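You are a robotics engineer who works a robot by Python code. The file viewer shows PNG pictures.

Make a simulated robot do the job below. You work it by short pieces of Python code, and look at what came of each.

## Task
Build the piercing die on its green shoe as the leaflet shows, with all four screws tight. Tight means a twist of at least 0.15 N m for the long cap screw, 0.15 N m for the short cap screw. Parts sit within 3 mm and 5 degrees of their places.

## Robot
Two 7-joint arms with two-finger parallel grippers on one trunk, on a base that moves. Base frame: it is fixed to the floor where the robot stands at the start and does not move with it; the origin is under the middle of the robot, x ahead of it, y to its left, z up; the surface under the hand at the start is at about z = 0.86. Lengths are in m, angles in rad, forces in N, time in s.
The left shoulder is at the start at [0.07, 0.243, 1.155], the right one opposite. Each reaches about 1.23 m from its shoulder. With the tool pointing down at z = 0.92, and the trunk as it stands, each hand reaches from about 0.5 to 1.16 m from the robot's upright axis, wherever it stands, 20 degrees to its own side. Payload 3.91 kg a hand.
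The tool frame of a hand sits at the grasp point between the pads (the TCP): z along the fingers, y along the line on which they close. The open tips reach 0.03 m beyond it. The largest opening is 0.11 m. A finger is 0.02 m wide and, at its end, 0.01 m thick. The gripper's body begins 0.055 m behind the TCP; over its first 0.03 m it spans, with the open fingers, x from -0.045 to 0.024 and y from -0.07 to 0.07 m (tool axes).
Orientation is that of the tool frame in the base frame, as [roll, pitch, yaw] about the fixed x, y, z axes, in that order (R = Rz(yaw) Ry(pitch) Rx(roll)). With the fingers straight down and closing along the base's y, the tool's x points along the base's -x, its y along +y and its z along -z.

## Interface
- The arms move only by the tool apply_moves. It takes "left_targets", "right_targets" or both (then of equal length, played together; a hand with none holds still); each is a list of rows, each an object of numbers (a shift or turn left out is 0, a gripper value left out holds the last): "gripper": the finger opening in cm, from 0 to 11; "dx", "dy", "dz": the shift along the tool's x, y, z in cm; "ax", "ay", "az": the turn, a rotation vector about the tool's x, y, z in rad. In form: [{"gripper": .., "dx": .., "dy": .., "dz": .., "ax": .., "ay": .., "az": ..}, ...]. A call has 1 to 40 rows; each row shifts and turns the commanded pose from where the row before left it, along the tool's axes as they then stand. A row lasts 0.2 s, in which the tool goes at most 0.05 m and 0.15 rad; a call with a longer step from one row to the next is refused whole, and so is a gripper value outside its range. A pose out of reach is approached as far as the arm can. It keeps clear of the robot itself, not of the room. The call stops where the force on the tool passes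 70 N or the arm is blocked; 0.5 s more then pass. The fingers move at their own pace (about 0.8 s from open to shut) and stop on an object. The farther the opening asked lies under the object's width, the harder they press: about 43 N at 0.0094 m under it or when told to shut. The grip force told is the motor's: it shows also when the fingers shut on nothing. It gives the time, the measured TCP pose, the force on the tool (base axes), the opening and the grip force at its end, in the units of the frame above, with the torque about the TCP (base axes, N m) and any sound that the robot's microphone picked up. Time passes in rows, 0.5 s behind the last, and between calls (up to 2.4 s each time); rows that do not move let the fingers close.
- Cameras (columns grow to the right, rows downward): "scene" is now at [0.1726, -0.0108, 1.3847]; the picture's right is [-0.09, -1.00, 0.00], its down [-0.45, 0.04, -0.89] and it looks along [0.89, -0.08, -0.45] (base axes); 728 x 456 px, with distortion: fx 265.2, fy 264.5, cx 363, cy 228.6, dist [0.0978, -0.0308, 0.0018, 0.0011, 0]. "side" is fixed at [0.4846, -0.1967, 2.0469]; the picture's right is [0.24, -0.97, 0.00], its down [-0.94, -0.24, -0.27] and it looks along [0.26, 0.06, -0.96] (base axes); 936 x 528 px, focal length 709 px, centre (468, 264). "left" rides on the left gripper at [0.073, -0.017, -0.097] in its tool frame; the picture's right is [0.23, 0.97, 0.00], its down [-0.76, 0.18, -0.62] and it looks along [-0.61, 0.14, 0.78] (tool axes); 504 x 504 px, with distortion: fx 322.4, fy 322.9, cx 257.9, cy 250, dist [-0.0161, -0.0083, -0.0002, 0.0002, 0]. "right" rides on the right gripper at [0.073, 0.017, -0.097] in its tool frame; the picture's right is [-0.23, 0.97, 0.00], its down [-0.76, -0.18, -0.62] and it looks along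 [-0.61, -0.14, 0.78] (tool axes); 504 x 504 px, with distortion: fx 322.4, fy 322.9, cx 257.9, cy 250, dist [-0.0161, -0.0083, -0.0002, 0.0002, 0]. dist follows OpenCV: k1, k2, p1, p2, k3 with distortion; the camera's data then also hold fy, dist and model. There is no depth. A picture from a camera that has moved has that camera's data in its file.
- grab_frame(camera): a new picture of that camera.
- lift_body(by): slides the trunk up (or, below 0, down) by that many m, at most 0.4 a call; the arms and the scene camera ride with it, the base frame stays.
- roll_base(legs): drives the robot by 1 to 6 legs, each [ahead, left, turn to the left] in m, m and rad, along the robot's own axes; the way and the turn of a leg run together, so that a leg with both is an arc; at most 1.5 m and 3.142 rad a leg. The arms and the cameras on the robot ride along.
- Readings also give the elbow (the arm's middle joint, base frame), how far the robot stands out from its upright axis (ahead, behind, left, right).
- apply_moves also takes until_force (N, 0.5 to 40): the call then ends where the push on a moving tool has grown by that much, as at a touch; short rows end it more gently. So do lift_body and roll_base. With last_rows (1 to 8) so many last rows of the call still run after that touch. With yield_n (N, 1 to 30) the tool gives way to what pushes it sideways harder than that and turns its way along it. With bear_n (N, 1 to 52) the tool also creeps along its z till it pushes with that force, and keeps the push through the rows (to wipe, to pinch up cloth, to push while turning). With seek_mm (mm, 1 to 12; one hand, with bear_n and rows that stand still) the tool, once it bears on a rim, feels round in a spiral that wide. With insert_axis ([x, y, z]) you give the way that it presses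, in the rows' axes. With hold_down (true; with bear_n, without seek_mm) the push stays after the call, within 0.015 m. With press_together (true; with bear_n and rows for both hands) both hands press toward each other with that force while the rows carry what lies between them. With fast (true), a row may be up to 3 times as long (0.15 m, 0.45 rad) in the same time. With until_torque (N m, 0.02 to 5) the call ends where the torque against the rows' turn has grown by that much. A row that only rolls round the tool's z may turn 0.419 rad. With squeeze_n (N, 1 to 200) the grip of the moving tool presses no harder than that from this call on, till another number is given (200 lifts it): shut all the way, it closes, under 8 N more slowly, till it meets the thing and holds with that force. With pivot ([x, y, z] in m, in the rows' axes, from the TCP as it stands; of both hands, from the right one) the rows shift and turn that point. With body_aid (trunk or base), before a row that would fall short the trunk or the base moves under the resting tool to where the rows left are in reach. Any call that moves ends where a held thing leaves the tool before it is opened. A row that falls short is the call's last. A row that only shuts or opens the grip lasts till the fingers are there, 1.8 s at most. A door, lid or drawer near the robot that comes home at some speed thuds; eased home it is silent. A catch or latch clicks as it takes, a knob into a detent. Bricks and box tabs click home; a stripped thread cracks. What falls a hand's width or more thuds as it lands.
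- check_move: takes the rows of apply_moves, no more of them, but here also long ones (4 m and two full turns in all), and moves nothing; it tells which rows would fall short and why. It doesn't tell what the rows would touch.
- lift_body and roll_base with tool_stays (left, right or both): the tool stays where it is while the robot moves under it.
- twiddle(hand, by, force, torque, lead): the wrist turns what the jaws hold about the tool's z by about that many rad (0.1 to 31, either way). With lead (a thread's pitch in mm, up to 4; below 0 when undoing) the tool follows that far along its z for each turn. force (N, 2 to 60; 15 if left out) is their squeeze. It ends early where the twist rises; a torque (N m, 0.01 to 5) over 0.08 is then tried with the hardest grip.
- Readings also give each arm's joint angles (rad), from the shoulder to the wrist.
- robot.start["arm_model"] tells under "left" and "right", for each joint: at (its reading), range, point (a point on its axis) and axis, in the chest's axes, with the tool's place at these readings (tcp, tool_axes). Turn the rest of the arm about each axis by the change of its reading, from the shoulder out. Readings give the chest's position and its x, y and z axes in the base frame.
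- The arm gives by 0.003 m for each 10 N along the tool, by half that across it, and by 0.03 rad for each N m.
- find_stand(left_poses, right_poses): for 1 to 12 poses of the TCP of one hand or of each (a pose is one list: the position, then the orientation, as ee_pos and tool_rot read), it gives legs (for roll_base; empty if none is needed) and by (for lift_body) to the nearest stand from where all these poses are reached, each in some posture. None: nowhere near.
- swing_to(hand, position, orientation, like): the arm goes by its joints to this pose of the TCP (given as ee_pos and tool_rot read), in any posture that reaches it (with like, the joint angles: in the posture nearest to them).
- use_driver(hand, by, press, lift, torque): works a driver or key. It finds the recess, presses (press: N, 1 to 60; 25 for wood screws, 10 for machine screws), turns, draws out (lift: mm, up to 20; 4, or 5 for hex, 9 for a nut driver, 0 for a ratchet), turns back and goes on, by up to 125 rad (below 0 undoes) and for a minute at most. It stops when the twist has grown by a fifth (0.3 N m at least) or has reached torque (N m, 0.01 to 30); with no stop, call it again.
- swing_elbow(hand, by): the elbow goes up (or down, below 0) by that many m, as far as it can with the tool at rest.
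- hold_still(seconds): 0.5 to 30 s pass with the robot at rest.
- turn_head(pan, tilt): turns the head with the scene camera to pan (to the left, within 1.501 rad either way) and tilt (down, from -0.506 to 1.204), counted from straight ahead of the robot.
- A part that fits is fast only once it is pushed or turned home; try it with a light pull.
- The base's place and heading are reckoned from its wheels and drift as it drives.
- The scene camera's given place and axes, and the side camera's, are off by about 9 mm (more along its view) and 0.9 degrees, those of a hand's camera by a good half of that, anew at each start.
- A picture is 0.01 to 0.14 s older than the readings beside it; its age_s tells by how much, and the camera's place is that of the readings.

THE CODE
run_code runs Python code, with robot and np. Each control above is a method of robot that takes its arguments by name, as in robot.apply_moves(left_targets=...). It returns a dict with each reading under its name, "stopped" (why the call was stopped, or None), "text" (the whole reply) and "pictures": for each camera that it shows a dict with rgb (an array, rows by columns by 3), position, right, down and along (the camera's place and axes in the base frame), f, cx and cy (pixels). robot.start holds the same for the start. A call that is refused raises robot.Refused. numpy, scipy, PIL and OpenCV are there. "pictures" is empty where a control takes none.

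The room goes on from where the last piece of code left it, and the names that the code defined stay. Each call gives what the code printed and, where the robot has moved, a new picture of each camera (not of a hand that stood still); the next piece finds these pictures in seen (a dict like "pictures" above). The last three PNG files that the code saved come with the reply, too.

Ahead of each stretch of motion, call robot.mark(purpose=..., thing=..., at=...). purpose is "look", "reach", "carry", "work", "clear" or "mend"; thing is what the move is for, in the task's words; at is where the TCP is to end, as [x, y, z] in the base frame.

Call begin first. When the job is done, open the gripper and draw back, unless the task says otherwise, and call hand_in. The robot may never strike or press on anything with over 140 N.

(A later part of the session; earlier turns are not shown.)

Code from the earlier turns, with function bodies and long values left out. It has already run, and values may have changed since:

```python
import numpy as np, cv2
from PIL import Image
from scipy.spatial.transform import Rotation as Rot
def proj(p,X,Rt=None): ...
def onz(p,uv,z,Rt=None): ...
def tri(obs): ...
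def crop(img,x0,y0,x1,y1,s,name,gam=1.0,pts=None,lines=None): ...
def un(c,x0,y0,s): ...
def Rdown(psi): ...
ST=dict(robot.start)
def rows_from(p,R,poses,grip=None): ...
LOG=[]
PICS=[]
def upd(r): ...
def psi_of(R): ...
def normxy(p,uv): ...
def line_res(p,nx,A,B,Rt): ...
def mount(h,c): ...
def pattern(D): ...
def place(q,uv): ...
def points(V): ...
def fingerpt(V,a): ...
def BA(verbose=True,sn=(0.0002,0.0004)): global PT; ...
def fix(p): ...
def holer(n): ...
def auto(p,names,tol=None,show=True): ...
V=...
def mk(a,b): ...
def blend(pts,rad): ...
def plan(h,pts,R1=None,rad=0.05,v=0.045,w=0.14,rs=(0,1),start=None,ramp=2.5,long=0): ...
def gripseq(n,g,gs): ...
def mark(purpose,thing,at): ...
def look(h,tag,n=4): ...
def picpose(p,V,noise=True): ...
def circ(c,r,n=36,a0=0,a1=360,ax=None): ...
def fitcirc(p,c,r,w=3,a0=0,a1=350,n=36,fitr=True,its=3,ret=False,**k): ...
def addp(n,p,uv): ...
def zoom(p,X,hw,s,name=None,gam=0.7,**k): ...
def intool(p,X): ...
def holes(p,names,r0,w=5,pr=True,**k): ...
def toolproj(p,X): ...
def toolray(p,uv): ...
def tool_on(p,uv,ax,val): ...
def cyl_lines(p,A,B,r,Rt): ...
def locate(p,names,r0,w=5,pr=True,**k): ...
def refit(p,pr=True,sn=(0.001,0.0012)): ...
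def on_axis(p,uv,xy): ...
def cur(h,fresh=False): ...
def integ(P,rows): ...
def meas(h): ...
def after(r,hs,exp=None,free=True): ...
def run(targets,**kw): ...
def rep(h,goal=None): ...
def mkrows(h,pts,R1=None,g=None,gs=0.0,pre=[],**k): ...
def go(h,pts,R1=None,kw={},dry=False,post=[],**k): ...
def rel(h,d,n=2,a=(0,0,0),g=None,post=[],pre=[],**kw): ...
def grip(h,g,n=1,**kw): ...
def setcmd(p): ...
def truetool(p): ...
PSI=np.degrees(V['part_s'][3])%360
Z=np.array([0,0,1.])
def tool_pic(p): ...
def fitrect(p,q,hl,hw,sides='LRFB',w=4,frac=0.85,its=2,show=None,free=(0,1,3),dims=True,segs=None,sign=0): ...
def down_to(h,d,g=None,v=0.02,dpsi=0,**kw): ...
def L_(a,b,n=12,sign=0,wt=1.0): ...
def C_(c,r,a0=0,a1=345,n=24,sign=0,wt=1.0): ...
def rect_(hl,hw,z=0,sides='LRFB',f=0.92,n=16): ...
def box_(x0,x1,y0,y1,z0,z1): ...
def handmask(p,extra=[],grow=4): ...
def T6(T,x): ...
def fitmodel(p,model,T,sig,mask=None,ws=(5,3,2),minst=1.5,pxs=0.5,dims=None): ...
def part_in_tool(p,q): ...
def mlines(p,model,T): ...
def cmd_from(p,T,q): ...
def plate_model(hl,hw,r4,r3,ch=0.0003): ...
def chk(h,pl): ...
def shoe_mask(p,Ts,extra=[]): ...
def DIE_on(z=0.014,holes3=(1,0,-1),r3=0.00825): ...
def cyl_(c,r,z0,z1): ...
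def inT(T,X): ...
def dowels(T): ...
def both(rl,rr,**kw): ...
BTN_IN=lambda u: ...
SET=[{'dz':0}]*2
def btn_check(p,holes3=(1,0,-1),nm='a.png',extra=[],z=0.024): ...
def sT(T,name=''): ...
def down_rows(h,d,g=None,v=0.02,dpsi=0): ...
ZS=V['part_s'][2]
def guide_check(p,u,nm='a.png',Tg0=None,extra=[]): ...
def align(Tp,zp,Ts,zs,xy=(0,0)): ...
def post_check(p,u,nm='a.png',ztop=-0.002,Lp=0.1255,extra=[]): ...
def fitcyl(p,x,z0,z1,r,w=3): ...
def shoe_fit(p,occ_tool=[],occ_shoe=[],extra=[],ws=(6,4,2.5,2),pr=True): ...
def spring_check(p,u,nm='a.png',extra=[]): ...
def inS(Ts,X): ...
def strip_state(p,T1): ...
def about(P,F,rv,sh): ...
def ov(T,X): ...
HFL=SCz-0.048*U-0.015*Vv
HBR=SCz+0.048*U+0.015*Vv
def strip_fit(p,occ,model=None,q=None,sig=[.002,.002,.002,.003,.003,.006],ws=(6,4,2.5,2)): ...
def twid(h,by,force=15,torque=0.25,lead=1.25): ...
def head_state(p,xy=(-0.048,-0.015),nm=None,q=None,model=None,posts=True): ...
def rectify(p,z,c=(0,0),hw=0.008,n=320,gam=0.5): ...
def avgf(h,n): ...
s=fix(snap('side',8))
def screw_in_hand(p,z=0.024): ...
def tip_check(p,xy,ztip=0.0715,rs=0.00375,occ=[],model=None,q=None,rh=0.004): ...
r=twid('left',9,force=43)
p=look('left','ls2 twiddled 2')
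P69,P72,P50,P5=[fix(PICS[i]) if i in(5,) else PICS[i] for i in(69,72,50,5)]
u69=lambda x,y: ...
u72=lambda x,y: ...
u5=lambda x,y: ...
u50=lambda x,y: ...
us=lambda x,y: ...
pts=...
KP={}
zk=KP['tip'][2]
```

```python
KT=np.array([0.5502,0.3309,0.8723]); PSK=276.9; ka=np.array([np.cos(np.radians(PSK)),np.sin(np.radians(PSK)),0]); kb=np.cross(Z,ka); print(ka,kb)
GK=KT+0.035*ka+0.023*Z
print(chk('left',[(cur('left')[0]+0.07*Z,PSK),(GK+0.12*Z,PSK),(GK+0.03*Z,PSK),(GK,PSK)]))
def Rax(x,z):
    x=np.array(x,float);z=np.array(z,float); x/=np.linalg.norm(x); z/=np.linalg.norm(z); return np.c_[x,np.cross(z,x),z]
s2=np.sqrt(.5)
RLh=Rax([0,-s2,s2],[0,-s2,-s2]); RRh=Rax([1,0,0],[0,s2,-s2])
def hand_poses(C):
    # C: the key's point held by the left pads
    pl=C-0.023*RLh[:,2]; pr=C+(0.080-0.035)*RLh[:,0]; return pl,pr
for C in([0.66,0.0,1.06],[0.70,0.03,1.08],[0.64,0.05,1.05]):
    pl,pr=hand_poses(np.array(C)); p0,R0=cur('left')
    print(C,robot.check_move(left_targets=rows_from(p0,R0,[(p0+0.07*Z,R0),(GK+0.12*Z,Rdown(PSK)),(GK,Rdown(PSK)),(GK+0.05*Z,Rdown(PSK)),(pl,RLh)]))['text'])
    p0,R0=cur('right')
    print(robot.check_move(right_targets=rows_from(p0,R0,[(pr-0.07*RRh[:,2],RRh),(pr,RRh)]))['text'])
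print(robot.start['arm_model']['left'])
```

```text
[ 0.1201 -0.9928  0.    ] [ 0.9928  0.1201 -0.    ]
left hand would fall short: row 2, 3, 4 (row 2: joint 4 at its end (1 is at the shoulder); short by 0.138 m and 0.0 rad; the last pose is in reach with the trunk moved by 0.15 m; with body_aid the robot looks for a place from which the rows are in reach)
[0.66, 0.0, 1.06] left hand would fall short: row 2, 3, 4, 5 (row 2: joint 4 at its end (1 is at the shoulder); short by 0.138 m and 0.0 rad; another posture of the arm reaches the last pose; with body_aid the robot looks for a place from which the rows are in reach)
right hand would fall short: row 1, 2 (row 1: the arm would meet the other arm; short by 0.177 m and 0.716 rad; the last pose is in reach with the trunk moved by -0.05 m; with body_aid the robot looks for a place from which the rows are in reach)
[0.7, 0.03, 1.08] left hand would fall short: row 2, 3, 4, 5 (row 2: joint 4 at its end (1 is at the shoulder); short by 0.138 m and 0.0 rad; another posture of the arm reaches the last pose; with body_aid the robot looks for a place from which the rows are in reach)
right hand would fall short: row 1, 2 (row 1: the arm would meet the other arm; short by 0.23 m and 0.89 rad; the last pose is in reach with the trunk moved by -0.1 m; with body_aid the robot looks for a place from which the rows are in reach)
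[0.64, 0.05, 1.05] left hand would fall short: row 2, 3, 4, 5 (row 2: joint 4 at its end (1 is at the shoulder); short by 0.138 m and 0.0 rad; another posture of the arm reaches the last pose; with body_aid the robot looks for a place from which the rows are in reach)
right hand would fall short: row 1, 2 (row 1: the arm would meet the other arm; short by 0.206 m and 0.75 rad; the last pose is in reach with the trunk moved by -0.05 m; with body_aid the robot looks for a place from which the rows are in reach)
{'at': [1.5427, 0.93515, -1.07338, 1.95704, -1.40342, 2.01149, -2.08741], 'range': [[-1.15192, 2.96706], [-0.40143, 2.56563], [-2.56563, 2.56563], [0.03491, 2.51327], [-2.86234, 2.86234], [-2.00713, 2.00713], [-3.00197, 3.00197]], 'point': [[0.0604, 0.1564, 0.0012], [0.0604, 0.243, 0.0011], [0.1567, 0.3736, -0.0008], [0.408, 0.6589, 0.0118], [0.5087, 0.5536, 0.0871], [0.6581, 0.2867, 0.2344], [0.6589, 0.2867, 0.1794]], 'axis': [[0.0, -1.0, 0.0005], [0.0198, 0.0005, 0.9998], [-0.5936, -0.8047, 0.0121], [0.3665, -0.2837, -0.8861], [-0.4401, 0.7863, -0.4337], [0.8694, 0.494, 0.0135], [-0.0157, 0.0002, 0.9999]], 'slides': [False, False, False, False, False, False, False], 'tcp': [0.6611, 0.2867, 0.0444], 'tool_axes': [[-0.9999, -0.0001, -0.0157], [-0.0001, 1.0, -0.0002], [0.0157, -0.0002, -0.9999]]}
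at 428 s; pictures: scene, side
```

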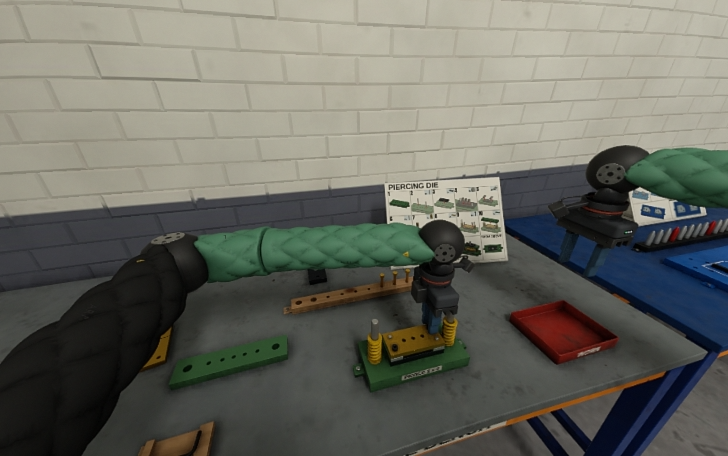

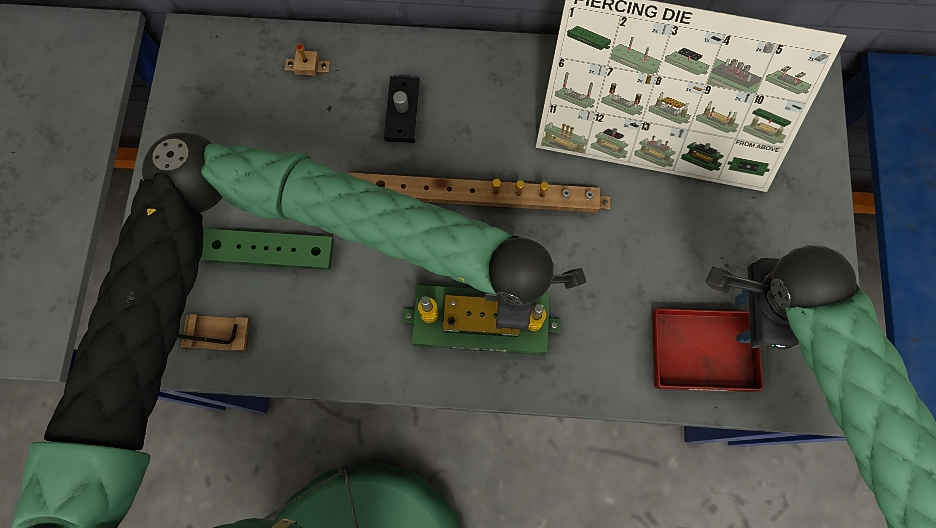

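```python
def Rkey(t): t=np.radians(t); return Rax(ka,-np.cos(t)*Z-np.sin(t)*kb)
RK=Rkey(22); KG=KT+0.035*ka; DK=0.026
GK=KG-DK*RK[:,2]; HK=GK-0.03*RK[:,2]
p0,R0=cur('left'); a=np.array([p0[0],p0[1],1.05]); b=GK-0.13*RK[:,2]+np.array([0,-0.01,0.01])
rowsL=go('left',[a,b,HK],RK,rad=[0.04,0.07],rs=(0.15,0.75),g=1.6,gs=0.4,dry=True)
aH=np.array([0,-s2,s2]); bH=np.array([1.,0,0]); nH=np.cross(aH,bH); print(nH)
RLh=Rax(aH,-np.cos(np.pi/6)*nH-0.5*bH); RRh=Rax(bH,-aH)
def hand_poses(C): return C-DK*RLh[:,2],C+(0.080-0.035)*aH
for C in([0.64,0.02,1.06],[0.66,0.05,1.06],[0.62,0.05,1.04]):
    pl,pr=hand_poses(np.array(C)); p0,R0=cur('left'); q0,Q0=cur('right')
    rl=rows_from(p0,R0,[(a,R0),(b,RK),(GK,RK),(GK-0.05*RK[:,2],RK),(pl,RLh),(pl,RLh),(pl,RLh)])
    rr=rows_from(q0,Q0,[(q0,Q0)]*5+[(pr+0.08*aH,RRh),(pr,RRh)])
    print(C,robot.check_move(left_targets=rl,right_targets=rr)['text'])
```

```text
18 every row is in reach
[-0.      0.7071  0.7071]
[0.64, 0.02, 1.06] right hand would fall short: row 6, 7 (row 6: joint 5, 7 at its end (1 is at the shoulder); short by 0.132 m and 0.524 rad; the last pose is in reach with the trunk moved by -0.05 m; with body_aid the robot looks for a place from which the rows are in reach)
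[0.66, 0.05, 1.06] right hand would fall short: row 6, 7 (row 6: joint 5, 7 at its end (1 is at the shoulder); short by 0.145 m and 0.541 rad; the last pose is in reach with the trunk moved by -0.05 m; with body_aid the robot looks for a place from which the rows are in reach)
[0.62, 0.05, 1.04] right hand would fall short: row 6, 7 (row 6: joint 5, 7 at its end (1 is at the shoulder); short by 0.146 m and 0.541 rad; the last pose is in reach with the trunk moved by -0.05 m; with body_aid the robot looks for a place from which the rows are in reach)
at 428 s; pictures: scene, side
```

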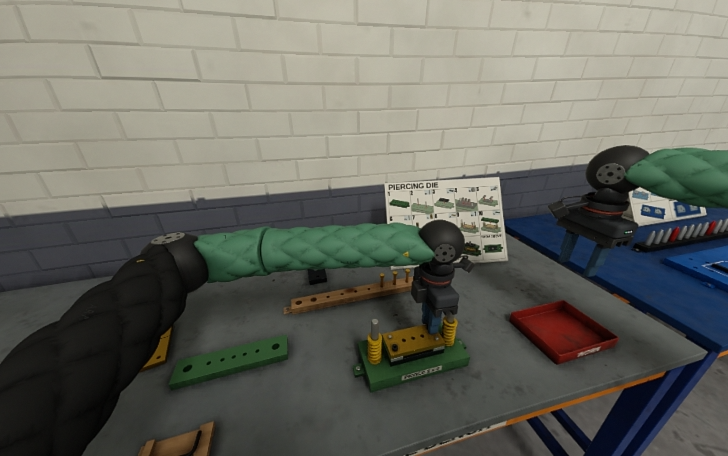

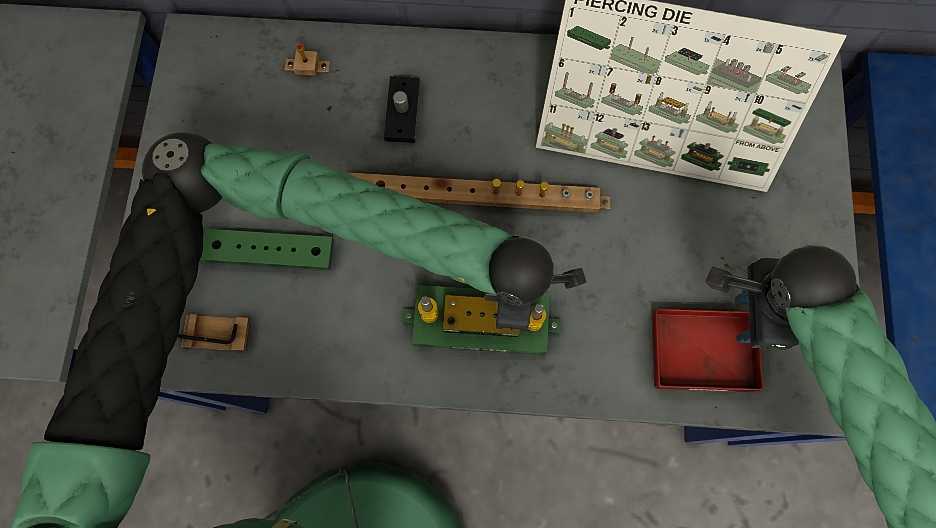

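```python
AM=robot.start['arm_model']
def fk(h,q):
    m=AM[h]; R=np.eye(3); t=np.zeros(3); P=[]
    for i in range(7):
        a=np.array(m['axis'][i]); c=np.array(m['point'][i]); P.append(R@c+t); Q=Rot.from_rotvec(a/np.linalg.norm(a)*(q[i]-m['at'][i])).as_matrix()
        t=R@(c-Q@c)+t; R=R@Q
    C=np.array(ST['chest axes']).T; o=np.array(ST['chest position'])
    return o+C@(R@np.array(m['tcp'])+t),C@R@np.array(m['tool_axes']).T,[o+C@x for x in P]
for h in('left','right'):
    p_,R_,J=fk(h,ST[h+'_joint angles']); print(h,p_,psi_of(R_),R_[:,2],J[3],ST[h+'_elbow'],AM[h]['range'])
def track(h,poses,q=None,n=12):
    q=np.array(ST[h+'_joint angles'] if q is None else q,float); out=[]
    for (p1,R1) in poses:
        p0,R0,_=fk(h,q); rv=Rot.from_matrix(R1@R0.T).as_rotvec()
        for k in range(1,n+1):
            pt=p0+(p1-p0)*k/n; Rt=Rot.from_rotvec(rv*k/n).as_matrix()@R0
            for it in range(3):
                def e(q): p_,R_,_=fk(h,q); return np.r_[p_-pt,0.3*Rot.from_matrix(R_@Rt.T).as_rotvec()]
                e0=e(q); J=np.array([(e(q+1e-5*np.eye(7)[i])-e0)/1e-5 for i in range(7)]).T; q=q-J.T@np.linalg.solve(J@J.T+1e-6*np.eye(6),e0)
        out.append(q.copy()); print(np.round(q,2),'elbow',np.round(fk(h,q)[2][3],2))
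    return out
for sg in(1,-1):
    RRh=Rax(sg*bH,-aH); pl,pr=hand_poses(np.array([0.66,0.03,1.06])); print(sg)
    track('right',[(pr+0.08*aH,RRh),(pr,RRh),(HFL+0.13*Z,Rdown(0 if sg>0 else 180)),(HBR+0.13*Z,Rdown(0 if sg>0 else 180))])
track('left',[(a,cur('left')[1]),(b,RK),(GK,RK),(pl,RLh)]);
```

```text
left [ 0.718  -0.2018  0.9593] 277.7912826701503 [ 0.0016 -0.003  -1.0001] [0.7523 0.2969 1.1146] [0.7524, 0.3023, 1.114] [[-1.15192, 2.96706], [-0.40143, 2.56563], [-2.56563, 2.56563], [0.03491, 2.51327], [-2.86234, 2.86234], [-2.00713, 2.00713], [-3.00197, 3.00197]]
right [ 0.7534 -0.5298  1.077 ] 100.6530214763194 [ 0.0121  0.0006 -1.    ] [ 0.3092 -0.7639  1.29  ] [0.3061, -0.7564, 1.293] [[-1.15192, 2.96706], [-0.40143, 2.56563], [-2.56563, 2.56563], [0.03491, 2.51327], [-2.86234, 2.86234], [-2.00713, 2.00713], [-3.00197, 3.00197]]
1
[-0.52  2.41  0.69  2.36  2.81 -0.44  3.74] elbow [ 0.45 -0.59  1.5 ]
[-0.65  2.55  0.73  2.37  2.81 -0.26  3.74] elbow [ 0.52 -0.53  1.5 ]
[-0.43  3.07  0.36  2.32  2.67 -0.49  3.88] elbow [ 0.47 -0.28  1.63]
[-0.45  2.94  0.22  2.26  2.59 -0.54  3.75] elbow [ 0.48 -0.35  1.62]
-1
[-0.84  2.23  1.06  2.36  2.29 -0.61  1.09] elbow [ 0.49 -0.66  1.38]
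[-0.88  2.4   0.98  2.37  2.16 -0.42  1.2 ] elbow [ 0.55 -0.59  1.41]
[-0.68  2.65  0.7   2.32  2.02 -0.87  1.31] elbow [ 0.55 -0.48  1.51]
[-0.66  2.49  0.59  2.26  1.99 -0.95  1.12] elbow [ 0.51 -0.56  1.48]
[ 1.58  0.17 -1.41  1.86 -1.51  1.72  0.27] elbow [0.75 0.29 1.16]
[ 1.38  1.21 -1.24  2.34 -1.14  1.83 -0.25] elbow [0.44 0.73 1.13]
[ 1.19  1.28 -1.37  2.43 -1.4   1.66 -0.3 ] elbow [0.4  0.74 1.09]
[ 1.25  0.81 -1.11  2.15 -0.89  1.32 -0.49] elbow [0.59 0.61 1.05]
at 428 s; pictures: none, as the robot has not moved
```

```python
RRh=Rax(-bH,-aH)
for C in([0.66,0.03,1.06],[0.72,0.0,1.08],[0.78,-0.02,1.08],[0.70,-0.10,1.10]):
    pl,pr=hand_poses(np.array(C)); p0,R0=cur('left'); q0,Q0=cur('right')
    rl=rows_from(p0,R0,[(a,R0),(b,RK),(GK,RK),(GK-0.05*RK[:,2],RK),(pl,RLh),(pl,RLh),(pl,RLh),(pl-0.06*RLh[:,2],RLh),(np.array([0.733,0.235,0.95]),Rdown(PSI))]+[(np.array([0.733,0.235,0.95]),Rdown(PSI))]*4)
    rr=rows_from(q0,Q0,[(q0,Q0)]*5+[(pr+0.08*aH,RRh),(pr,RRh),(pr,RRh),(pr,RRh),(HFL+0.13*Z,Rdown(180)),(HFL+0.115*Z,Rdown(90)),(HBR+0.13*Z,Rdown(180)),(HBR+0.19*Z,Rdown(100))])
    print(C,robot.check_move(left_targets=rl,right_targets=rr)['text'])
for l in LOG:
    if 'right_ee_pos' in l and l['right_ee_pos'][1]>-0.3 and l.get('t',0)>0: print(l['t'],l['right_ee_pos'],round(np.degrees(l['right_tool_rot'][2])),l['right_joint angles'],l['right_elbow'])
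```

```text
[0.66, 0.03, 1.06] every row is in reach
[0.72, 0.0, 1.08] every row is in reach
[0.78, -0.02, 1.08] every row is in reach
[0.7, -0.1, 1.1] every row is in reach
81.7 [0.7083, -0.1804, 0.9457] 100 [-0.819, 2.463, 0.66, 2.316, 1.785, -0.934, 2.698] [0.553, -0.5627, 1.4312]
83.4 [0.707, -0.1795, 0.9371] 100 [-0.869, 2.433, 0.703, 2.32, 1.745, -0.972, 2.724] [0.5592, -0.5753, 1.4071]
91.2 [0.7058, -0.182, 0.9323] 101 [-0.867, 2.429, 0.689, 2.32, 1.735, -0.953, 2.71] [0.5556, -0.5757, 1.4089]
91.8 [0.7058, -0.1818, 0.9322] 101 [-0.867, 2.431, 0.688, 2.32, 1.737, -0.955, 2.712] [0.5569, -0.5751, 1.4083]
109.4 [0.7116, -0.2064, 0.9596] 100 [-0.81, 2.379, 0.681, 2.316, 1.784, -1.004, 2.648] [0.5298, -0.5982, 1.4132]
112.0 [0.7114, -0.2053, 0.9329] 101 [-0.857, 2.391, 0.665, 2.314, 1.726, -0.97, 2.672] [0.5452, -0.5942, 1.4002]
113.0 [0.7101, -0.2064, 0.9327] 100 [-0.855, 2.388, 0.661, 2.316, 1.726, -0.969, 2.677] [0.5428, -0.5975, 1.4005]
143.0 [0.7198, -0.2458, 1.0673] 100 [-0.634, 2.276, 0.696, 2.272, 1.97, -1.176, 2.464] [0.455, -0.6408, 1.4393]
148.4 [0.7172, -0.2437, 0.9556] 100 [-0.792, 2.318, 0.616, 2.299, 1.768, -1.012, 2.566] [0.5125, -0.6274, 1.4081]
149.0 [0.7172, -0.2436, 0.9554] 100 [-0.792, 2.32, 0.614, 2.299, 1.768, -1.012, 2.567] [0.5125, -0.6274, 1.4081]
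at 428 s; pictures: scene, side
```

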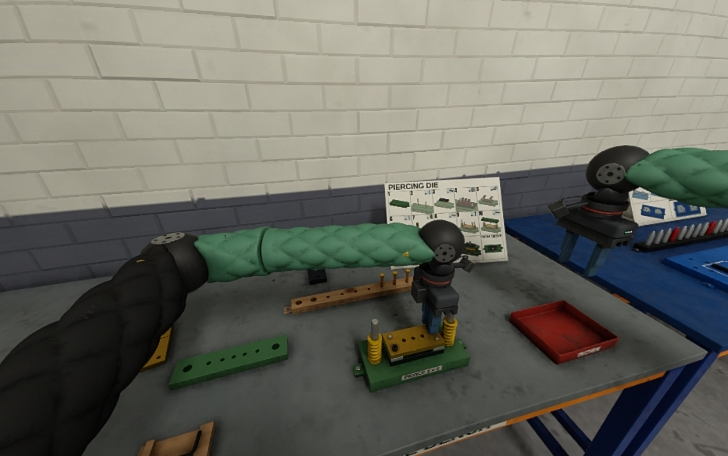

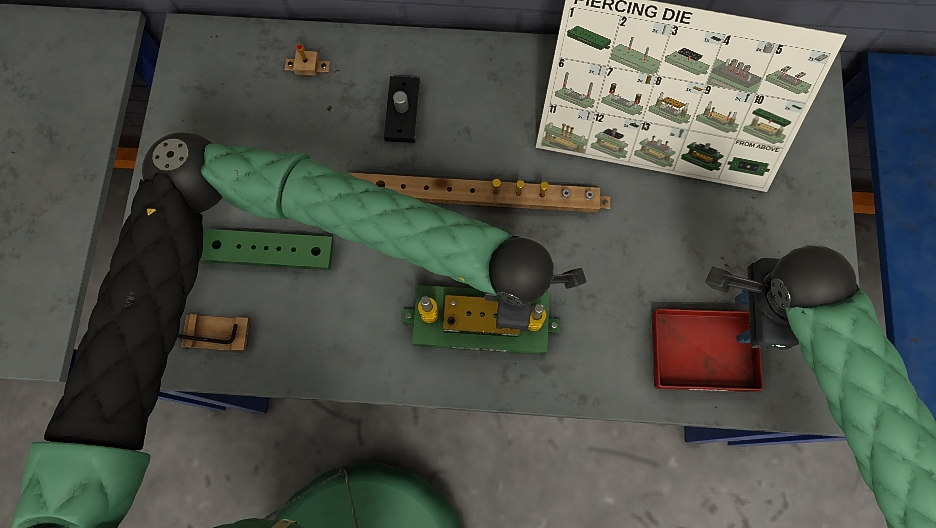

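```python
mark('reach','hex key',GK)
p0,R0=cur('left'); a=np.array([p0[0],p0[1],1.055])
r=go('left',[a,b,HK],RK,rad=[0.04,0.07],rs=(0.17,0.75),g=1.6,gs=0.4,post=SET)
p=look('left','over key')
def hexlines(T,a0=0,a1=0.085):
    return [inT(T,np.array([[a,0.003464*np.cos(t),0.003464*np.sin(t)] for a in(a0,a1)])) for t in np.radians(np.arange(6)*60)]
t,R=truetool(p); Tk=((KT-t)@R,R.T@np.c_[ka,kb,Z]); print('key grip point in tool',np.round(inT(Tk,np.array([0.035,0,0]))*1000,2))
L=[toolproj(p,l) for l in hexlines(Tk)]
Image.fromarray(np.hstack([crop(p['rgb'],150,20,350,300,4,None,0.5,lines=L,pts=toolproj(p,inT(Tk,np.array([[0.0475,0,0.003],[0.0926,0.033,0.003]])))),crop(p['rgb'],150,20,350,300,4,None,0.5)])).save('a.png')
```

```text
!! off by [-0.2  1.8 -4.6]
  >> left_mean force: [-0.13, 0.32, -0.27] | right_mean force: [-0.04, -0.08, 0.43] | stops so far: 1, the hardest at 104 N
left t=432.1 p=[575.  300.4 919.6] psi=276.93 tilt=[-369.3  -51.3] err=[-0.2  1.8 -4.6] F=[-0.3, 0.0, 0.2] M=[-0.04, 0.03, 0.01] w=0.0165 g=0.0 q=[1.25, 1.28, -1.34, 2.44, -1.33, 1.69, -0.28]
key grip point in tool [ 1.43  1.81 51.74]
at 432 s; pictures: scene, left, side, a.png
```

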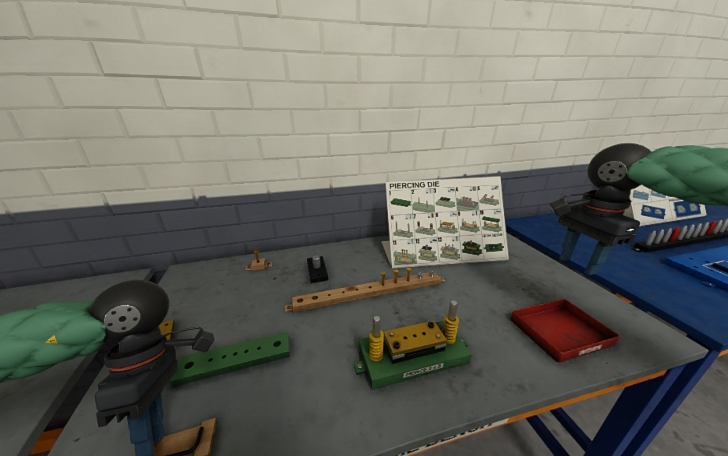

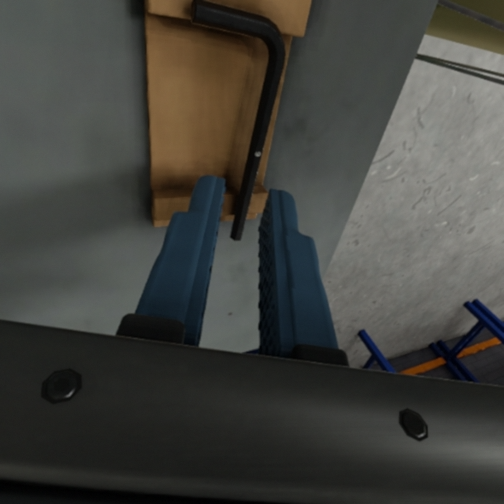

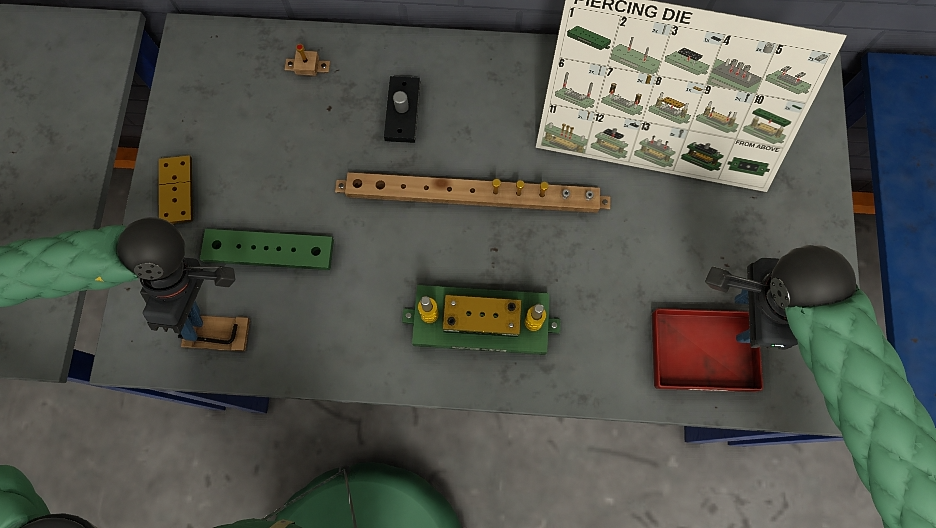

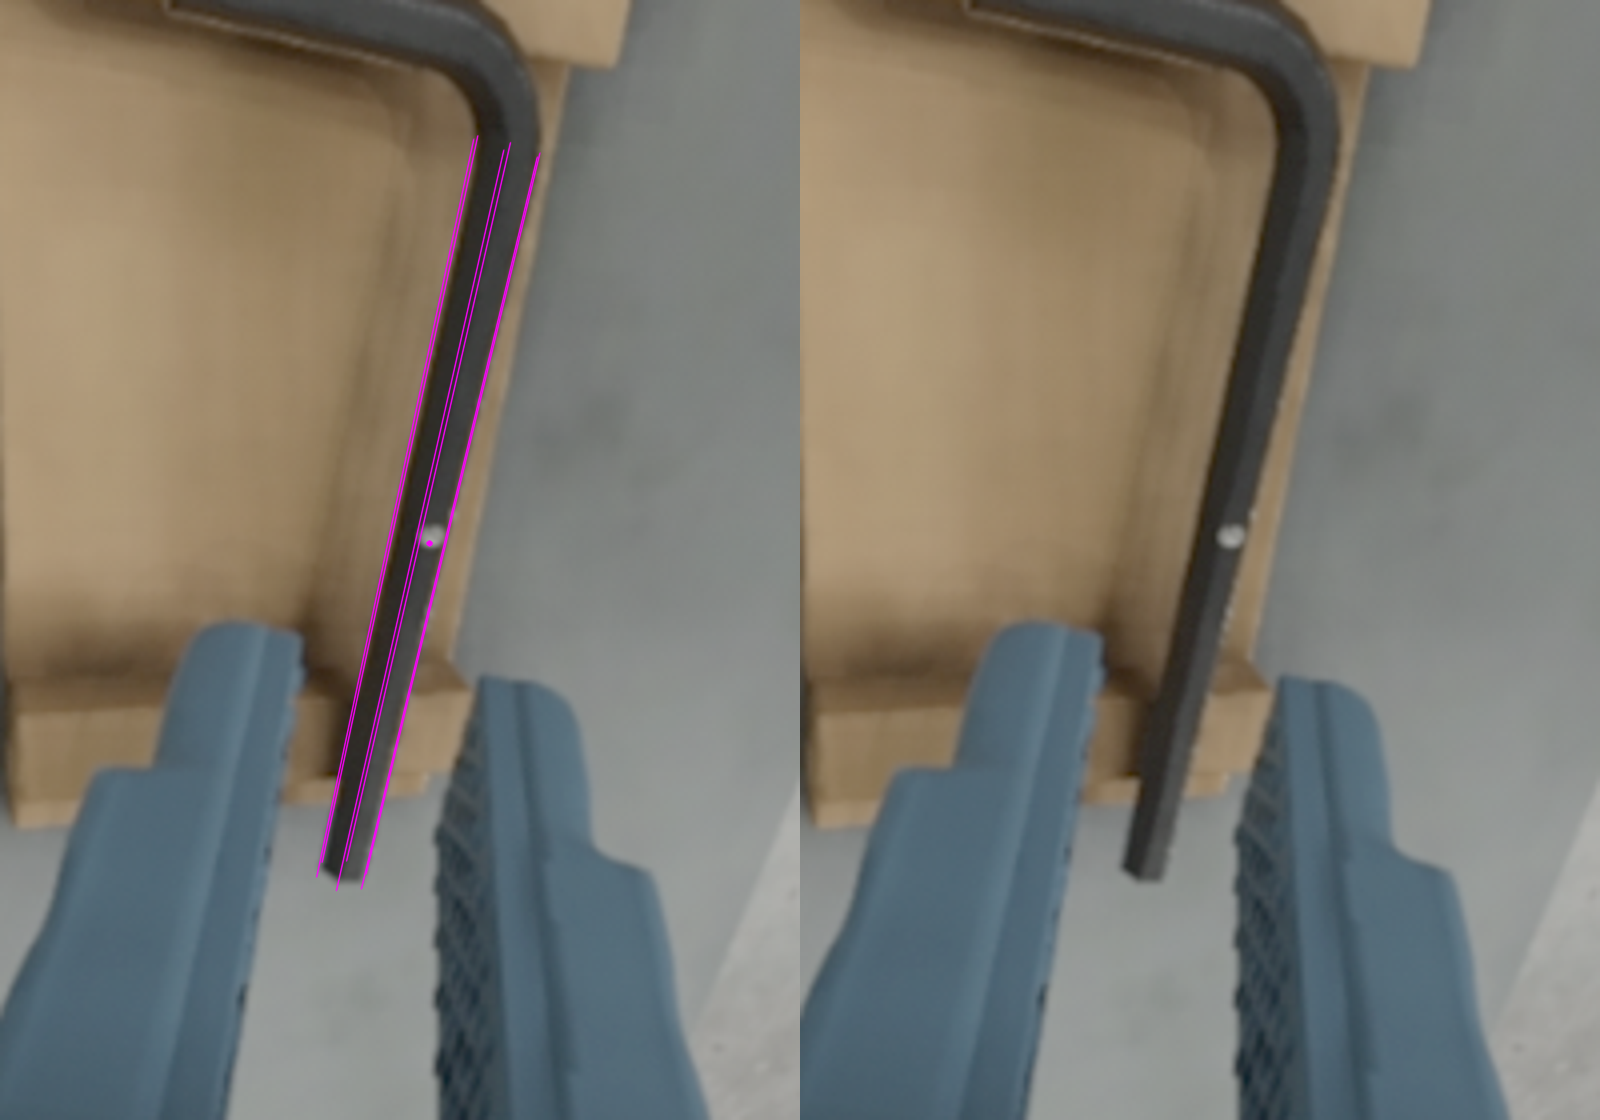

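```python
KEYM=[L_((0.002,0.003464*np.cos(t),0.003464*np.sin(t)),(0.080,0.003464*np.cos(t),0.003464*np.sin(t)),n=24) for t in np.radians([0,180])]
def key_fit(p,T0,sig=[.002,.003,.002,.004,.004,.01],ws=(5,3,2),nm='a.png',box=(150,20,350,300)):
    cam=(mount(p['cam'],V['m'+p['cam']])[1]-T0[0])@T0[1]; ang=np.radians(np.arange(6)*60); v=0.003464*np.c_[np.cos(ang),np.sin(ang)]
    s_=np.cross(cam[1:]/np.linalg.norm(cam[1:]),v-cam[1:]) ; s_=[(cam[1]*w[1]-cam[2]*w[0])/np.linalg.norm(w-cam[1:]) for w in v]
    m=[L_((0.002,*v[i]),(0.080,*v[i]),n=24) for i in(np.argmax(s_),np.argmin(s_))]+[C_((0.0481,0,0.003),0.00125,n=12)]+[L_((0,-.0015,.003),(0,.0015,.003),n=3)]
    T,e,rp=fitmodel(p,m,T0,sig,handmask(p,grow=1),ws=ws); print(rp,'grip point',np.round(inT(T,np.array([0.035,0,0]))*1000,2),'axis',np.round(T[1][:,0],3))
    crop(p['rgb'],*box,4,nm,0.5,pts=e); return T
r=rel('left',[0.0012,0.0014,0.016],4,post=SET)
p=look('left','over key 2')
t,R=truetool(p); Tk=((KT-t)@R,R.T@np.c_[ka,kb,Z]); print('prior',np.round(inT(Tk,np.array([0.035,0,0]))*1000,2))
Tk=key_fit(p,Tk)
```

```text
>> left_mean force: [0.11, 0.3, 0.0] | right_mean force: [0.0, -0.08, 0.17] | stops so far: 1, the hardest at 104 N
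left t=433.5 p=[568.9 297.  905.4] psi=276.93 tilt=[-368.4  -51.5] err=[ 1.  -1.3  0. ] F=[-0.8, -0.8, -0.3] M=[0.0, -0.01, -0.03] w=0.0165 g=0.1 q=[1.23, 1.28, -1.35, 2.44, -1.36, 1.67, -0.28]
prior [-1.13  1.15 36.07]
[(0, 24, 0.25), (1, 24, -0.48), (2, 12, 0.11), (3, 3, 0.21)] grip point [-3.34  1.47 40.28] axis [1.    0.005 0.009]
at 434 s; pictures: scene, left, side, a.png
```

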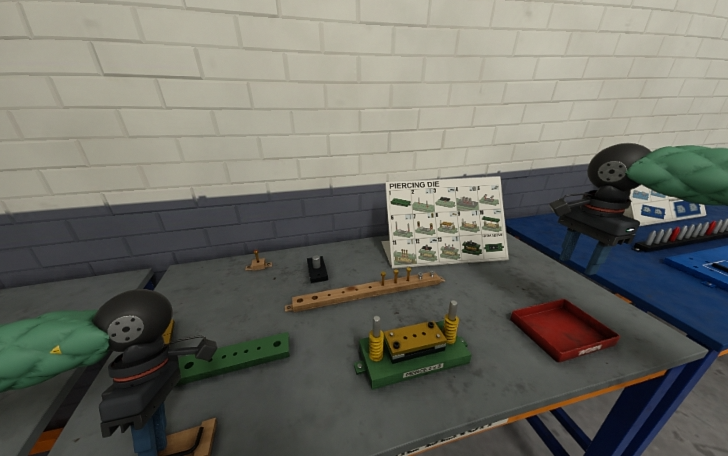

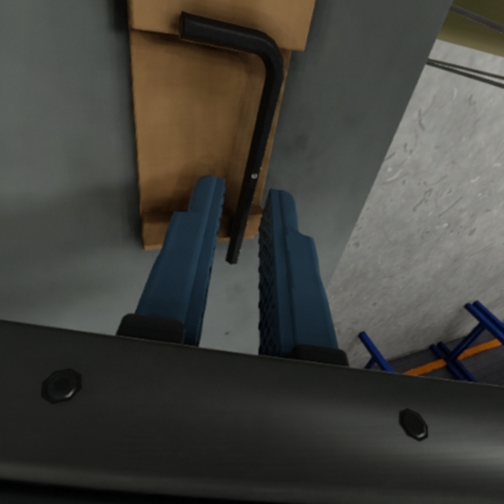

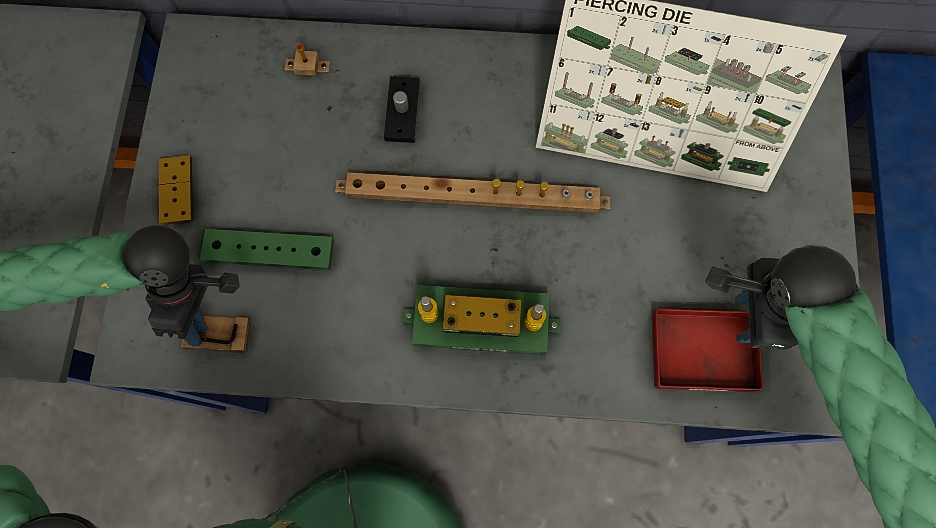

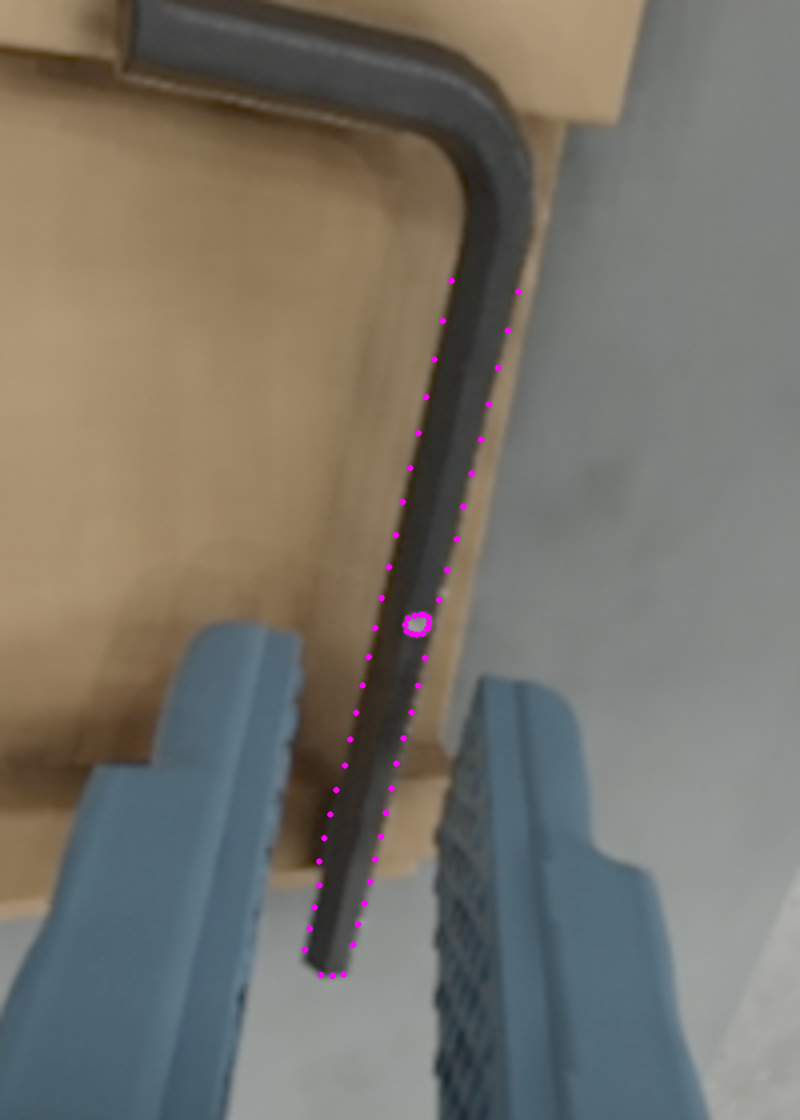

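```python
r=rel('left',[-0.0003,0.0009,0.0103],4,g=1.3,post=[{'dz':0},{'gripper':0}],until_force=6)
p=look('left','key gripped')
crop(p['rgb'],130,10,350,310,3.5,'a.png',0.5);
```

```text
>> left_mean force: [-0.1, 0.07, 0.84] | right_mean force: [-0.09, -0.07, 0.14] | stops so far: 1, the hardest at 104 N
left t=436.1 p=[565.6 295.7 897.1] psi=277.03 tilt=[-371.   -49.4] err=[ 2.3 -2.2  1. ] F=[-0.5, -1.3, 3.4] M=[0.01, 0.06, 0.01] w=0.0051 g=43.1 q=[1.21, 1.27, -1.36, 2.45, -1.38, 1.66, -0.27]
at 436 s; pictures: scene, left, side, a.png
```

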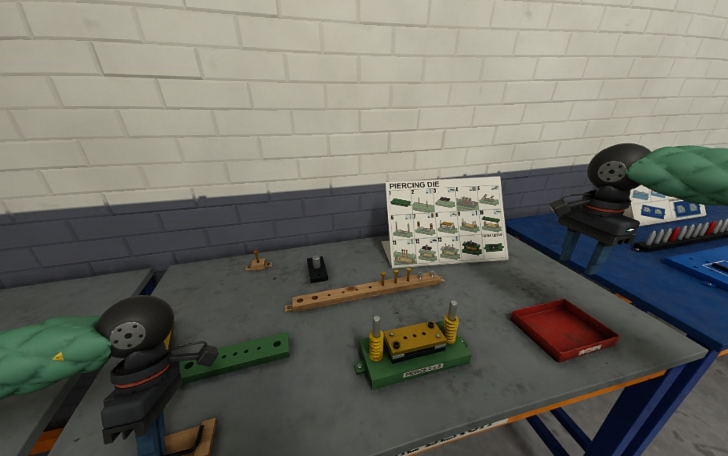

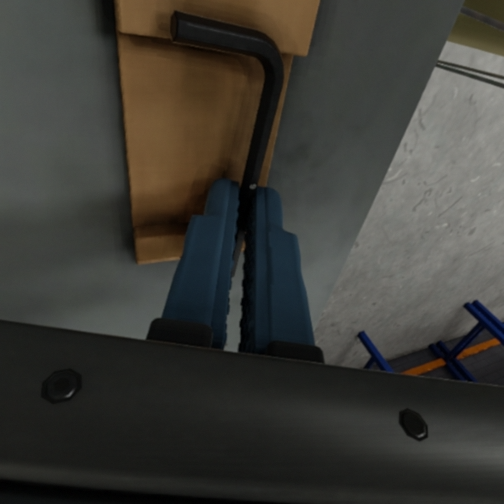

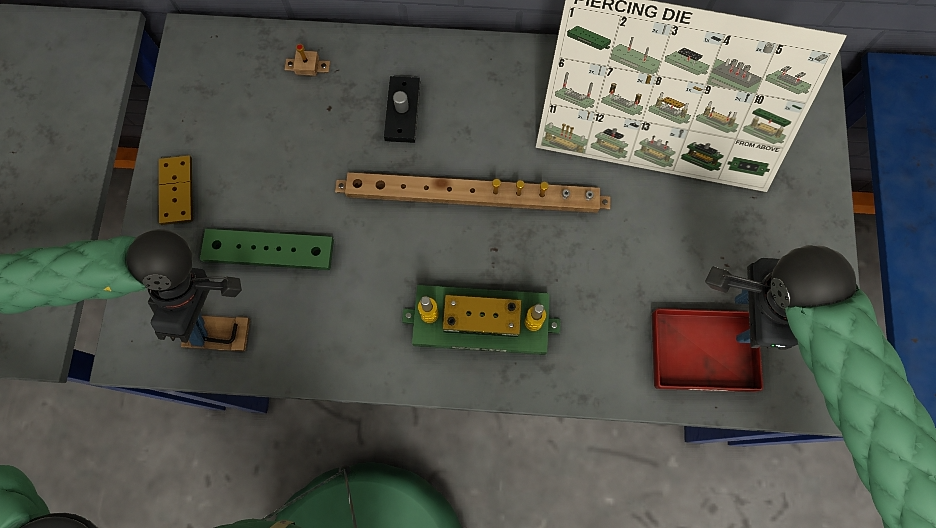

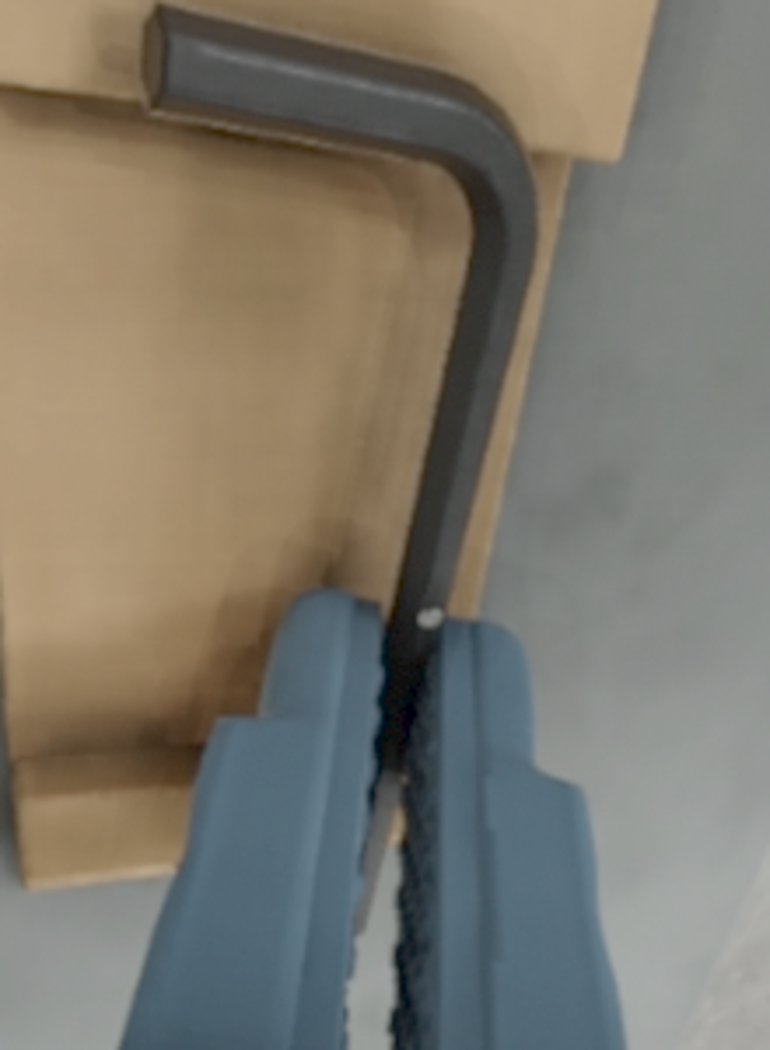

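```python
KEY_REST=dict(tcp=meas('left')[0].copy(),R=meas('left')[1].copy(),pic=p)
aH=np.array([0,-0.5,np.sqrt(.75)]); nH=np.cross(aH,bH)
RLh=Rax(aH,-np.cos(np.pi/6)*nH-0.5*bH); RRh=Rax(-bH,-aH); CH=np.array([0.74,-0.01,1.08])
pl,pr=hand_poses(CH)
p0,R0=cur('left')
rl=mkrows('left',[p0+np.array([0.025,0,0.11]),pl+np.array([-0.01,0.08,-0.01]),pl],RLh,rad=[0.07,0.06],rs=(0.15,1.0))
q0,Q0=cur('right')
rr=[{'dz':0}]*3+mkrows('right',[pr+0.058*aH+np.array([0,-0.12,0.03]),pr+0.058*aH],RRh,rad=0.1,g=2.4,gs=0.3)
n=max(len(rl),len(rr)); print(len(rl),len(rr))
rl2=rl+[{'dz':0}]*(n-len(rl)); rr2=rr+[{'dz':0}]*(n-len(rr))
c=robot.check_move(left_targets=rl2+[{'dz':0}],right_targets=rr2+[{'dz':5.8}])['text']; print(c)
if c.startswith('every'):
    mark('carry','hex key',pl)
    r=both(rl2+SET,rr2+SET)
    pL=look('left','handover L'); pR=look('right','handover R')
```

```text
13 17
every row is in reach
  >> left_mean force: [0.06, 0.16, -0.57] | right_mean force: [-0.54, 0.37, 0.33] | stops so far: 1, the hardest at 104 N
left t=440.1 p=[ 752.5    8.8 1090.2] psi=270.00 tilt=[-500.6 -747.7] err=[-0.5 -0.7 -1. ] F=[-0.4, 0.5, 0.7] M=[0.02, -0.02, -0.03] w=0.0051 g=43.1 q=[1.2, 0.71, -1.05, 1.99, -0.82, 1.25, -0.69]
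right t=440.1 p=[ 738.1  -61.5 1169. ] psi=180.07 tilt=[  1.8 501.6] err=[-1.9  0.  -0.2] F=[-0.5, 0.9, -0.2] M=[0.0, 0.02, 0.02] w=0.0237 g=0.1 q=[-0.79, 2.35, 1.07, 2.17, 2.29, -0.88, 1.09]
at 440 s; pictures: scene, right, left, side
```

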